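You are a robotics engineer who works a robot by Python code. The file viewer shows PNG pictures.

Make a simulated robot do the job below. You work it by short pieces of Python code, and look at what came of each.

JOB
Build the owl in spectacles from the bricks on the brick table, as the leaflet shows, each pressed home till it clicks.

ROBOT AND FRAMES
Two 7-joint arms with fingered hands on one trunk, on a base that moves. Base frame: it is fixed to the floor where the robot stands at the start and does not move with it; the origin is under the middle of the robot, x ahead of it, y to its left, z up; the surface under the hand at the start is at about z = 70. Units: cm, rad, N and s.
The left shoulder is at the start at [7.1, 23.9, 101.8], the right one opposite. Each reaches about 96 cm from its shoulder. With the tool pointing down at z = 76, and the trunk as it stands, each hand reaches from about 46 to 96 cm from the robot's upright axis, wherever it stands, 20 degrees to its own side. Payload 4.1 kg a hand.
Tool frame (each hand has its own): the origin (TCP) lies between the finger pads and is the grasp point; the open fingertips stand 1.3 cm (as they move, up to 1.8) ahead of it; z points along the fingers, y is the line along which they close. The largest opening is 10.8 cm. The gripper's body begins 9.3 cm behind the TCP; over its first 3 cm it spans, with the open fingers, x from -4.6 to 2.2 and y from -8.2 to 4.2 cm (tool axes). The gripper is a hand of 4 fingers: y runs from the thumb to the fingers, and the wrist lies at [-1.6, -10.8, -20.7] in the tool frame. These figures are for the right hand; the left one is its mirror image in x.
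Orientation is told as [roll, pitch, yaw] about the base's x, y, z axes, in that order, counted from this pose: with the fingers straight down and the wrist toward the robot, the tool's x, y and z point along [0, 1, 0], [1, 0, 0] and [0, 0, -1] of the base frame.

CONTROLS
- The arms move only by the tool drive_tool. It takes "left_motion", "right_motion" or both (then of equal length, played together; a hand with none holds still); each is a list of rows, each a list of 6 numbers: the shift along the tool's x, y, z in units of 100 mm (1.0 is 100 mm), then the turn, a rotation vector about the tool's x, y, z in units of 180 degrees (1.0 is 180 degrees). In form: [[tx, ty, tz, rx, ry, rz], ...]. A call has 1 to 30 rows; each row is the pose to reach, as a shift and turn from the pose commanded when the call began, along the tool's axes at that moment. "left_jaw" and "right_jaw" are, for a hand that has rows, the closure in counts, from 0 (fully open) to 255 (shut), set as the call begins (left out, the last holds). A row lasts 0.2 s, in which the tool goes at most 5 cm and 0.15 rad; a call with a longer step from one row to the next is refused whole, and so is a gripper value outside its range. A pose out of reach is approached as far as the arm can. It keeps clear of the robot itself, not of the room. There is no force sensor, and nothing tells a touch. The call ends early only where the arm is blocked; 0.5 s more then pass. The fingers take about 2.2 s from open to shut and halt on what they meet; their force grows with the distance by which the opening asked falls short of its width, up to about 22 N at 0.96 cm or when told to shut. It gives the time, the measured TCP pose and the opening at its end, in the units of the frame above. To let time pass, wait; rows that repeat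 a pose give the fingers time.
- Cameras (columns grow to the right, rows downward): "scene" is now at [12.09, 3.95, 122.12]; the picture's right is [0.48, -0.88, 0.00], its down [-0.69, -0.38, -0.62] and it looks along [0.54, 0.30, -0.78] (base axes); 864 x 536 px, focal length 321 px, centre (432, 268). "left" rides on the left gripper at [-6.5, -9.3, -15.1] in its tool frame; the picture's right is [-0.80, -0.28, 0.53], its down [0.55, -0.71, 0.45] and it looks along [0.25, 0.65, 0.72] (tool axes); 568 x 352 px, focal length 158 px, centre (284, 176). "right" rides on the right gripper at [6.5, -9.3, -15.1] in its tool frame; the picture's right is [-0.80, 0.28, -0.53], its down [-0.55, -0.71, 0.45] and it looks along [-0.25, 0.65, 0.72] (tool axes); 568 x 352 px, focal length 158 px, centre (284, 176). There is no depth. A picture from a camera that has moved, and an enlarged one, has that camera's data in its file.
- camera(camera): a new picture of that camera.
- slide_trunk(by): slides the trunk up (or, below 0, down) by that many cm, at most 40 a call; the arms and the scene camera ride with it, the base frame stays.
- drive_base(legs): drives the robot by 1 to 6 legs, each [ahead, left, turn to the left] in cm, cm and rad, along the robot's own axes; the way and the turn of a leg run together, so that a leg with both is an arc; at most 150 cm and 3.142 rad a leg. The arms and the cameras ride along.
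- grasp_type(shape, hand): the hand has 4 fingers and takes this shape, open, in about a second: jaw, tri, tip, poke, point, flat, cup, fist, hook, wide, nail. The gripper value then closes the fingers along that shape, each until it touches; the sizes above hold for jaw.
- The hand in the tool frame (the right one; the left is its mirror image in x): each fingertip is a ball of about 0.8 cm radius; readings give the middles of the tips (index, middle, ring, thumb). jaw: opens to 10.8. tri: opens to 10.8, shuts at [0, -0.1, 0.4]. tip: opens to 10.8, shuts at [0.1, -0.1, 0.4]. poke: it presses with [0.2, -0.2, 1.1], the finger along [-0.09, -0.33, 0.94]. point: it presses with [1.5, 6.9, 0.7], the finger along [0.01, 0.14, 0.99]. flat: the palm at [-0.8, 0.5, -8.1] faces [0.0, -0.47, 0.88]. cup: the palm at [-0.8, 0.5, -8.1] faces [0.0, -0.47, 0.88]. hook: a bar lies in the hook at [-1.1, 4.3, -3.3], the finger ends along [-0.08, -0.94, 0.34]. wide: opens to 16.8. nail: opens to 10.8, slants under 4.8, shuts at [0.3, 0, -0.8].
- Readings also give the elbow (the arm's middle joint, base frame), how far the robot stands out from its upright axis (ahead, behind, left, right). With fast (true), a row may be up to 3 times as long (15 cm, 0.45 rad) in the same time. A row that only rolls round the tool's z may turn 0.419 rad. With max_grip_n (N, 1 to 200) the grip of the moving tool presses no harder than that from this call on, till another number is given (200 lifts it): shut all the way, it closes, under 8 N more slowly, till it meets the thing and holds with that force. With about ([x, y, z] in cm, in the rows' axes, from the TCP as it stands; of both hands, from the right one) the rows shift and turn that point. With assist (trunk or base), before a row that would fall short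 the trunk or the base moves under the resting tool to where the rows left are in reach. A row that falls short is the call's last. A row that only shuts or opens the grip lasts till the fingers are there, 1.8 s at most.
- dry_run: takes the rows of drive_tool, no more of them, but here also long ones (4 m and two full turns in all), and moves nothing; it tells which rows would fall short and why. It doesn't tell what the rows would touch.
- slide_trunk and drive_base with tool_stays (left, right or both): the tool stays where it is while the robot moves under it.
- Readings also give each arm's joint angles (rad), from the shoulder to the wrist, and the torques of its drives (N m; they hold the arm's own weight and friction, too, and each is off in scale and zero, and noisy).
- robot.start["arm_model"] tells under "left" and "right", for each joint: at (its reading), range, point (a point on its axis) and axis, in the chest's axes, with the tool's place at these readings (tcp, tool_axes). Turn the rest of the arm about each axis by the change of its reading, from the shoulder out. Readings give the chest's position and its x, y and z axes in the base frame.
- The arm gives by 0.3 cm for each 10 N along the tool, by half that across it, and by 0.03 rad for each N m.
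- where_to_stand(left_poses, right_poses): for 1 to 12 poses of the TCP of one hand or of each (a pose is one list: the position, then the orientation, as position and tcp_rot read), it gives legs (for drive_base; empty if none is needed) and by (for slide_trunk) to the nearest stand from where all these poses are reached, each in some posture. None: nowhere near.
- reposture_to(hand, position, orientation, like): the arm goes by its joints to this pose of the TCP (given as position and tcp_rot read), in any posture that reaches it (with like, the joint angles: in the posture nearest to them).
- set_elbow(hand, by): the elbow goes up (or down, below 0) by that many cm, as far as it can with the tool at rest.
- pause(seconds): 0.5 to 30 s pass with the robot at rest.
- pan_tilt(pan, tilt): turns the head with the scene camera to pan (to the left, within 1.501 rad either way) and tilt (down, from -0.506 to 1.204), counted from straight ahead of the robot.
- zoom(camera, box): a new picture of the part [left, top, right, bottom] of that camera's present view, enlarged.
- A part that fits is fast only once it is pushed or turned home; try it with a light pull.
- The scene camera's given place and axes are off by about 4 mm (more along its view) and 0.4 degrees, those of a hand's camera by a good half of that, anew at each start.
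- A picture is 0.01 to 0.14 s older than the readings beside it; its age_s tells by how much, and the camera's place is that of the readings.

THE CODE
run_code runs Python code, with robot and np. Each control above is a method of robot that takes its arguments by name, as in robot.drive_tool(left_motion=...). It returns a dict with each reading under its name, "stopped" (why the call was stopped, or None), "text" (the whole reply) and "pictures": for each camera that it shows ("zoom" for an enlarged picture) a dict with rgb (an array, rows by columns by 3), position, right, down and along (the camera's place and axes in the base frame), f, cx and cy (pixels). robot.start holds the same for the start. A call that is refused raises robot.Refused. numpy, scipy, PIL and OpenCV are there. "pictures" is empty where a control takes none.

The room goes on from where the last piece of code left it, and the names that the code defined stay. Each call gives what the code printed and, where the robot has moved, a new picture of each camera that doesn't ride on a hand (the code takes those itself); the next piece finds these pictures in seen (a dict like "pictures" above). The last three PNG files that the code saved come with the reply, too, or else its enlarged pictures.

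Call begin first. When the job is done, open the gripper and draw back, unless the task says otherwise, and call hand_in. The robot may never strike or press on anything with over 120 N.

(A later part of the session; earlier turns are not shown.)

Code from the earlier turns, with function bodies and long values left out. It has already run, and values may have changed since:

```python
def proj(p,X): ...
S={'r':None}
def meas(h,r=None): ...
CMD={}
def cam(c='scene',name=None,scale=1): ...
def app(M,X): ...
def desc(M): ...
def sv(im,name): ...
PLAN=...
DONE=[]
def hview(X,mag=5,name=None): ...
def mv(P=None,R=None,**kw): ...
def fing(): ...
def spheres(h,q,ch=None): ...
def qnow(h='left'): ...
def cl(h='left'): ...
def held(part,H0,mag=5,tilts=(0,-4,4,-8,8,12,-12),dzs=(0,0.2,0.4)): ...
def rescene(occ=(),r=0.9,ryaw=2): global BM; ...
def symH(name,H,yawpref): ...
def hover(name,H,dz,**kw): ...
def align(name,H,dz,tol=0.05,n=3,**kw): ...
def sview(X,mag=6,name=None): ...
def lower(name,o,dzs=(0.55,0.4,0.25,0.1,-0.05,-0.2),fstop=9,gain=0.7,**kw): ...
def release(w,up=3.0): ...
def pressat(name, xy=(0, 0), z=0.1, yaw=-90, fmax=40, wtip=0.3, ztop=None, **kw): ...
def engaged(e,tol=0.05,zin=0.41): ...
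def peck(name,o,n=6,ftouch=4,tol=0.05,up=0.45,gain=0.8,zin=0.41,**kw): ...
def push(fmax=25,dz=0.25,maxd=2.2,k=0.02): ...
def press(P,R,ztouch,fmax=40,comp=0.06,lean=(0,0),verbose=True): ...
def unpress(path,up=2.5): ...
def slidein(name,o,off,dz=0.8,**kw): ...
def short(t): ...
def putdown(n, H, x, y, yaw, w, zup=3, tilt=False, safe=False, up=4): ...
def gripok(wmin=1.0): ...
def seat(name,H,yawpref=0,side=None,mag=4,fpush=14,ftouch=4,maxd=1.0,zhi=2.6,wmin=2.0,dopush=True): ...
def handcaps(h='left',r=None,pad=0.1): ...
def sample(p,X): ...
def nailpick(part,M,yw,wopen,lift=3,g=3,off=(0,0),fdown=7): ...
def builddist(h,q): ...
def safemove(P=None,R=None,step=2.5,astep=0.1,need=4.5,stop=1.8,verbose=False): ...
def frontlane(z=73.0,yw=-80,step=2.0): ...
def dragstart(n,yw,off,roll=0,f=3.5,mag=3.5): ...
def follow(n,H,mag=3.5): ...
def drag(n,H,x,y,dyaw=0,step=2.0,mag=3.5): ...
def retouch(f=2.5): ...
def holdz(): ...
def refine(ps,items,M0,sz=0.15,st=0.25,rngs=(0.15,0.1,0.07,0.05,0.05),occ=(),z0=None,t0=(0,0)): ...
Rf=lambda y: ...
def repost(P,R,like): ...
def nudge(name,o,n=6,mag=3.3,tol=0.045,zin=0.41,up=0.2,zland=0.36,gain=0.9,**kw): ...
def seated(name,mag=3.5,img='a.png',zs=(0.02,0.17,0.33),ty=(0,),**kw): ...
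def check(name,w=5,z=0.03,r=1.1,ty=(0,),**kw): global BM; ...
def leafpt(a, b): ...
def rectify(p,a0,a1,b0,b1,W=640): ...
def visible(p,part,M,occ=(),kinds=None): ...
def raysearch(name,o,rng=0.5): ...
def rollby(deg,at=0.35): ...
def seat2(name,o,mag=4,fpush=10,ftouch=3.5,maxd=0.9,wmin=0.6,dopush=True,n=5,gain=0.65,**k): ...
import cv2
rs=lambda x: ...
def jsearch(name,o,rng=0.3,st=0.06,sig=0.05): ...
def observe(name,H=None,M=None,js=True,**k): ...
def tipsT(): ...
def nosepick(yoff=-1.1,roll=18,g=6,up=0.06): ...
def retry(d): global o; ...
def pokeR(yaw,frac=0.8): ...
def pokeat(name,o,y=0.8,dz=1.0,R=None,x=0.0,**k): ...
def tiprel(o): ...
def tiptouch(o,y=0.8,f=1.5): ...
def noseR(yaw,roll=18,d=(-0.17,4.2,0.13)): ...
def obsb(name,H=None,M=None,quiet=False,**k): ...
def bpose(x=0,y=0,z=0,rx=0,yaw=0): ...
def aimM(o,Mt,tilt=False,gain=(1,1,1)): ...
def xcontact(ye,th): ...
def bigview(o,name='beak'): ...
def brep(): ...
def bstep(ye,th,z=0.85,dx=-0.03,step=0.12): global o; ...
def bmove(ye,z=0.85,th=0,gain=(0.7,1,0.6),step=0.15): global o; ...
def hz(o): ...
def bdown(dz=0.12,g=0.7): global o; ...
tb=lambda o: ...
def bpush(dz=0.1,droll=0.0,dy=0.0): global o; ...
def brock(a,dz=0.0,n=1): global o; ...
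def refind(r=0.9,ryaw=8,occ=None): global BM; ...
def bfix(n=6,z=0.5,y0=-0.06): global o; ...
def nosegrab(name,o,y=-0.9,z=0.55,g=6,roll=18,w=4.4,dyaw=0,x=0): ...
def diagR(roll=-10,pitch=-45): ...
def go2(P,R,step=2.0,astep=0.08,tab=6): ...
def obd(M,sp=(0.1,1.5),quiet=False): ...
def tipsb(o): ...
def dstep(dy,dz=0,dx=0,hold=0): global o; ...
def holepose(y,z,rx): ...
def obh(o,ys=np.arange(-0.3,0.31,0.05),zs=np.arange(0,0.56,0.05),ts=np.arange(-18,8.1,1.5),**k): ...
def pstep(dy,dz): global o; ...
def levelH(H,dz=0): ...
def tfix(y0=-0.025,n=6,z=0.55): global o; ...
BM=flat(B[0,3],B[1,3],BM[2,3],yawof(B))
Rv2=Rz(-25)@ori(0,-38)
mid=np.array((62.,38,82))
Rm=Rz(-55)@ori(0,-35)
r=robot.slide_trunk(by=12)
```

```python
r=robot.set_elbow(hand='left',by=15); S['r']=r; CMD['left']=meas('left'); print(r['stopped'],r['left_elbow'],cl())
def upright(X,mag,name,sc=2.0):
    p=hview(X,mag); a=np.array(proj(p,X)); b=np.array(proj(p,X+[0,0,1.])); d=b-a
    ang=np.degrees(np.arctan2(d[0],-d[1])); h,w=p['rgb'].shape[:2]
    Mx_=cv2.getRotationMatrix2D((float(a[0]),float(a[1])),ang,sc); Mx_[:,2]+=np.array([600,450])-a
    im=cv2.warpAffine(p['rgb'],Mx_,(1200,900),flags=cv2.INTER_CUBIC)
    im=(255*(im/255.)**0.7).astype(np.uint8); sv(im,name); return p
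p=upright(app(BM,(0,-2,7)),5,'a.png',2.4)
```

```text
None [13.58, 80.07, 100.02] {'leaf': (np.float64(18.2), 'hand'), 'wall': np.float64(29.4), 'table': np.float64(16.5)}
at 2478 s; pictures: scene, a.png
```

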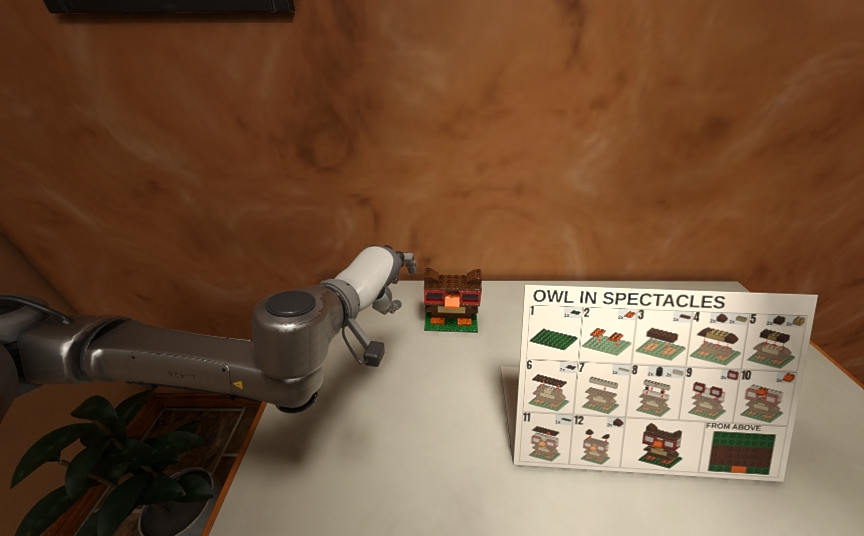

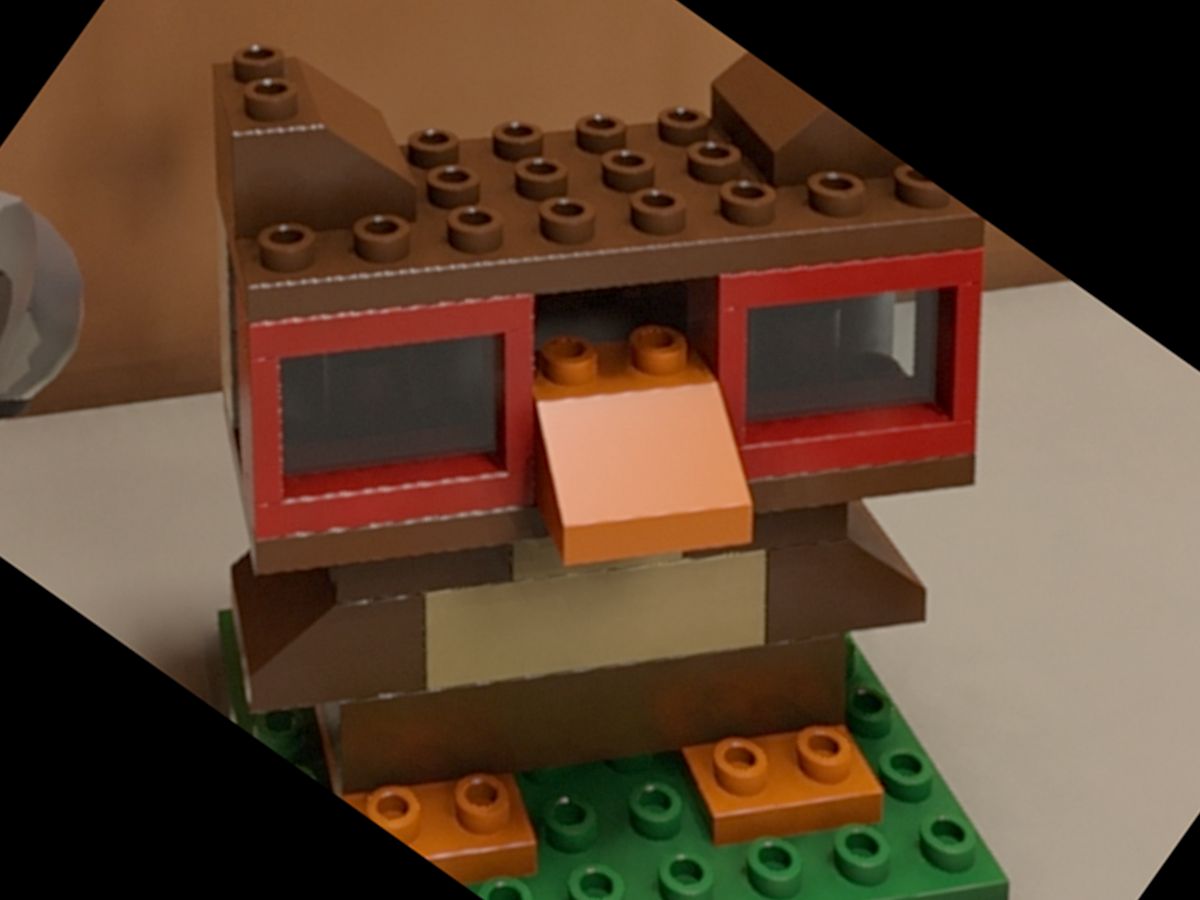

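```python
refind(0.9,3)
full=list(DONE)
for n in ['earL','earR','top','beak','winL','winR','wingL','wingR','chinL','chinR','footL','footR']:
    DONE.remove(n)
    try:
        oo=observe(n,M=PLAN[n][1],js=False,mag=6,smag=8,search=0,sp=(0.15,2))
    except Exception as e: print(n,'fail',e)
    DONE[:]=full
print(desc(BM))
```

```text
build pos [71.937 18.513 70.547] rpy [ -0.79   0.3  -92.15] 0.4
earL err [ 0.    0.05 -0.01  0.53 -0.28  0.23] fit 0.73 ['0.73/221', '0.78/192'] B [ 71.96  18.44  70.57 -92.46]
earR err [-0.    0.04 -0.01  0.47  0.28 -0.6 ] fit 0.76 ['0.67/207', '0.78/217'] B [ 72.05  18.43  70.53 -92.29]
top err [-0.    0.02 -0.02  0.63 -0.07 -0.17] fit 0.73 ['0.82/685', '0.94/637'] B [ 72.01  18.45  70.53 -92.23]
beak err [-0.   -0.02 -0.01 -1.26  0.24  0.36] fit 0.68 ['0.85/183', '0.87/187'] B [ 71.99  18.46  70.54 -92.24]
winL err [-0.    0.05 -0.04  0.39  0.02  0.82] fit 0.7 ['0.77/169', '0.89/121'] B [ 71.98  18.46  70.55 -92.17]
winR err [-0.04 -0.03  0.02 -0.45  0.67  0.61] fit 0.7 ['0.93/115', '0.94/121'] B [ 72.04  18.43  70.52 -92.22]
wingL err [ 0.01  0.02 -0.03 -0.54  1.   -0.29] fit 0.68 ['0.81/127', '0.78/79'] B [ 71.92  18.48  70.56 -92.18]
wingR err [ 0.01  0.02 -0.02 -0.6  -0.02 -0.78] fit 0.69 ['0.85/86', '0.83/83'] B [ 71.97  18.46  70.54 -91.99]
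chinL err [ 0.    0.    0.03  0.94  0.1  -0.08] fit 0.67 ['0.78/154', '0.93/79'] B [ 71.97  18.47  70.55 -92.05]
chinR err [-0.03 -0.04 -0.01 -0.41 -0.35  0.19] fit 0.69 ['0.86/67', '0.94/75'] B [ 72.    18.45  70.53 -92.11]
footL err [-0.02 -0.    0.02  1.09  0.27  0.22] fit 0.69 ['0.82/169', '0.94/122'] B [ 72.03  18.45  70.49 -92.31]
footR err [ 0.03  0.04 -0.04  0.24 -0.58 -0.07] fit 0.68 ['0.62/104', '0.94/106'] B [ 71.96  18.48  70.56 -92.27]
pos [71.957 18.477 70.64 ] rpy [  0.     0.   -92.27]
at 2478 s; pictures: a.png
```

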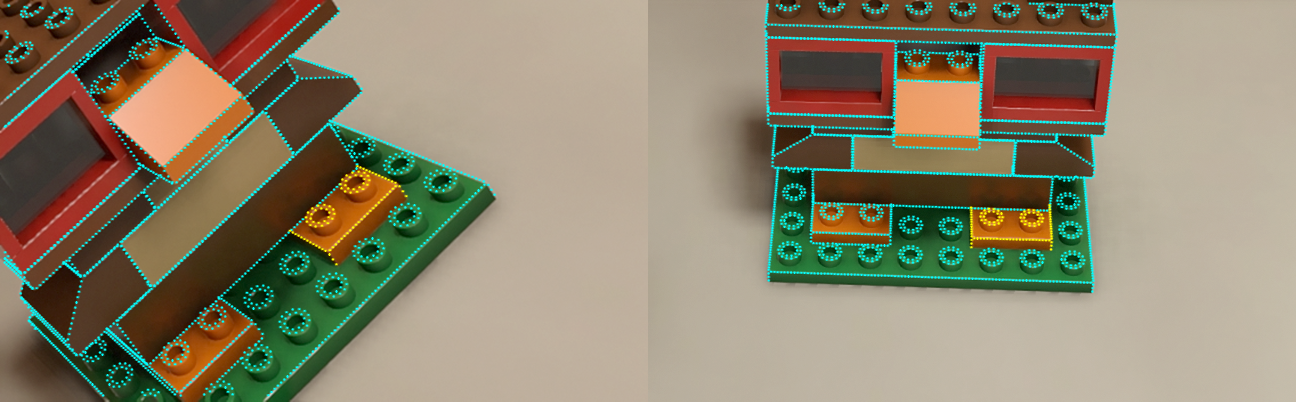

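```python
P,R=CMD['left']
safemove(P+[-1,5,7],R,need=5); print(cl(),S['r']['left_elbow'])
mv(jaw=0,hold=8); print(fing(),cl())
r=robot.pause(seconds=2); S['r']=r
p=sview(app(BM,(0,-1,6.5)),6,'a.png')
r=robot.zoom(camera='scene',box=[0,280,412,536]); sv(r['pictures']['zoom']['rgb'],'b.png')
```

```text
safemove ok: least leaflet 19.7 wall 30.0 q [ 1.56  1.31 -1.8   2.52 -0.16 -1.02  1.93]
{'leaf': (np.float64(24.6), 'hand'), 'wall': np.float64(30.6), 'table': np.float64(23.9)} [8.53, 82.4, 116.58]
w 10.54 idx [-0.03  6.1   0.36] th [ 0.74 -6.01  0.16] {'leaf': (np.float64(24.6), 'hand'), 'wall': np.float64(30.5), 'table': np.float64(23.9)}
at 2486 s; pictures: scene, a.png, b.png
```

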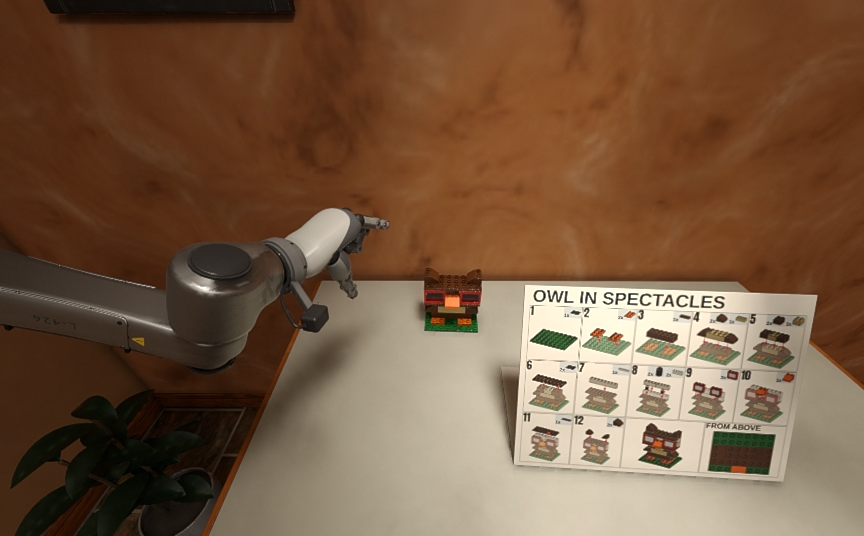

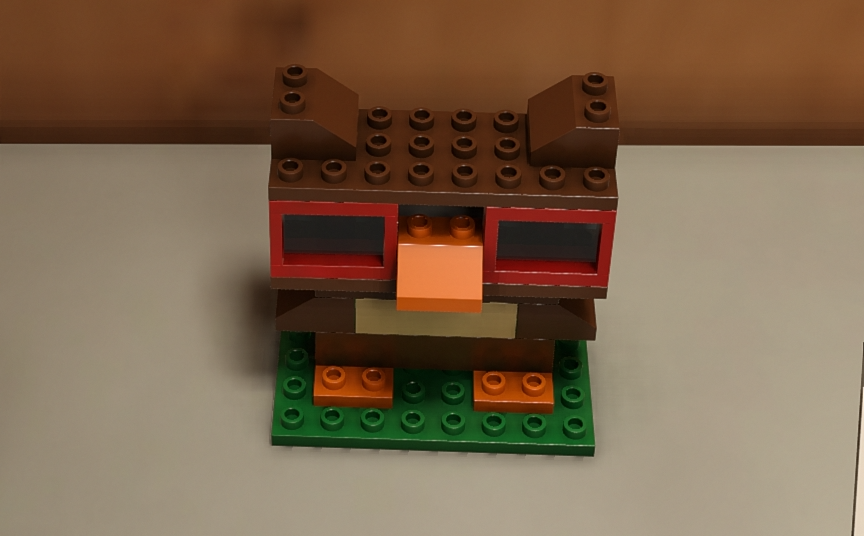

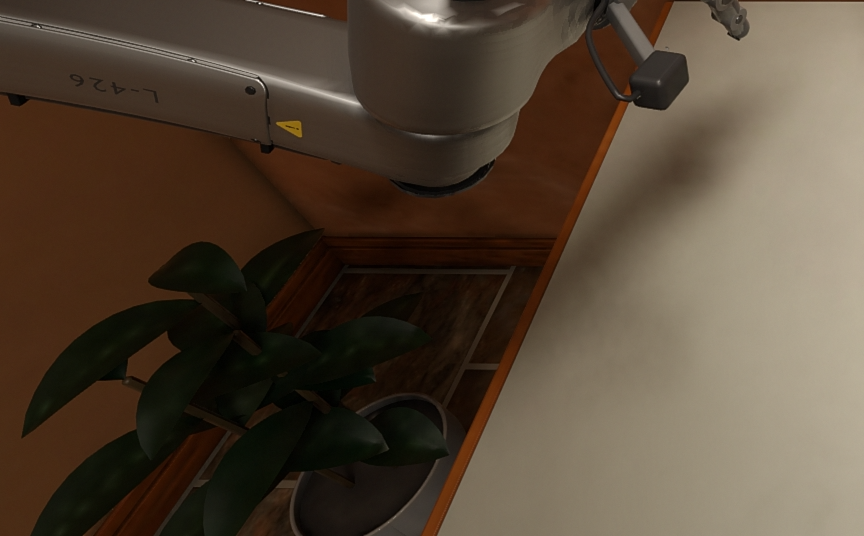

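Request:
hand_in()

```text
Handed in.
```

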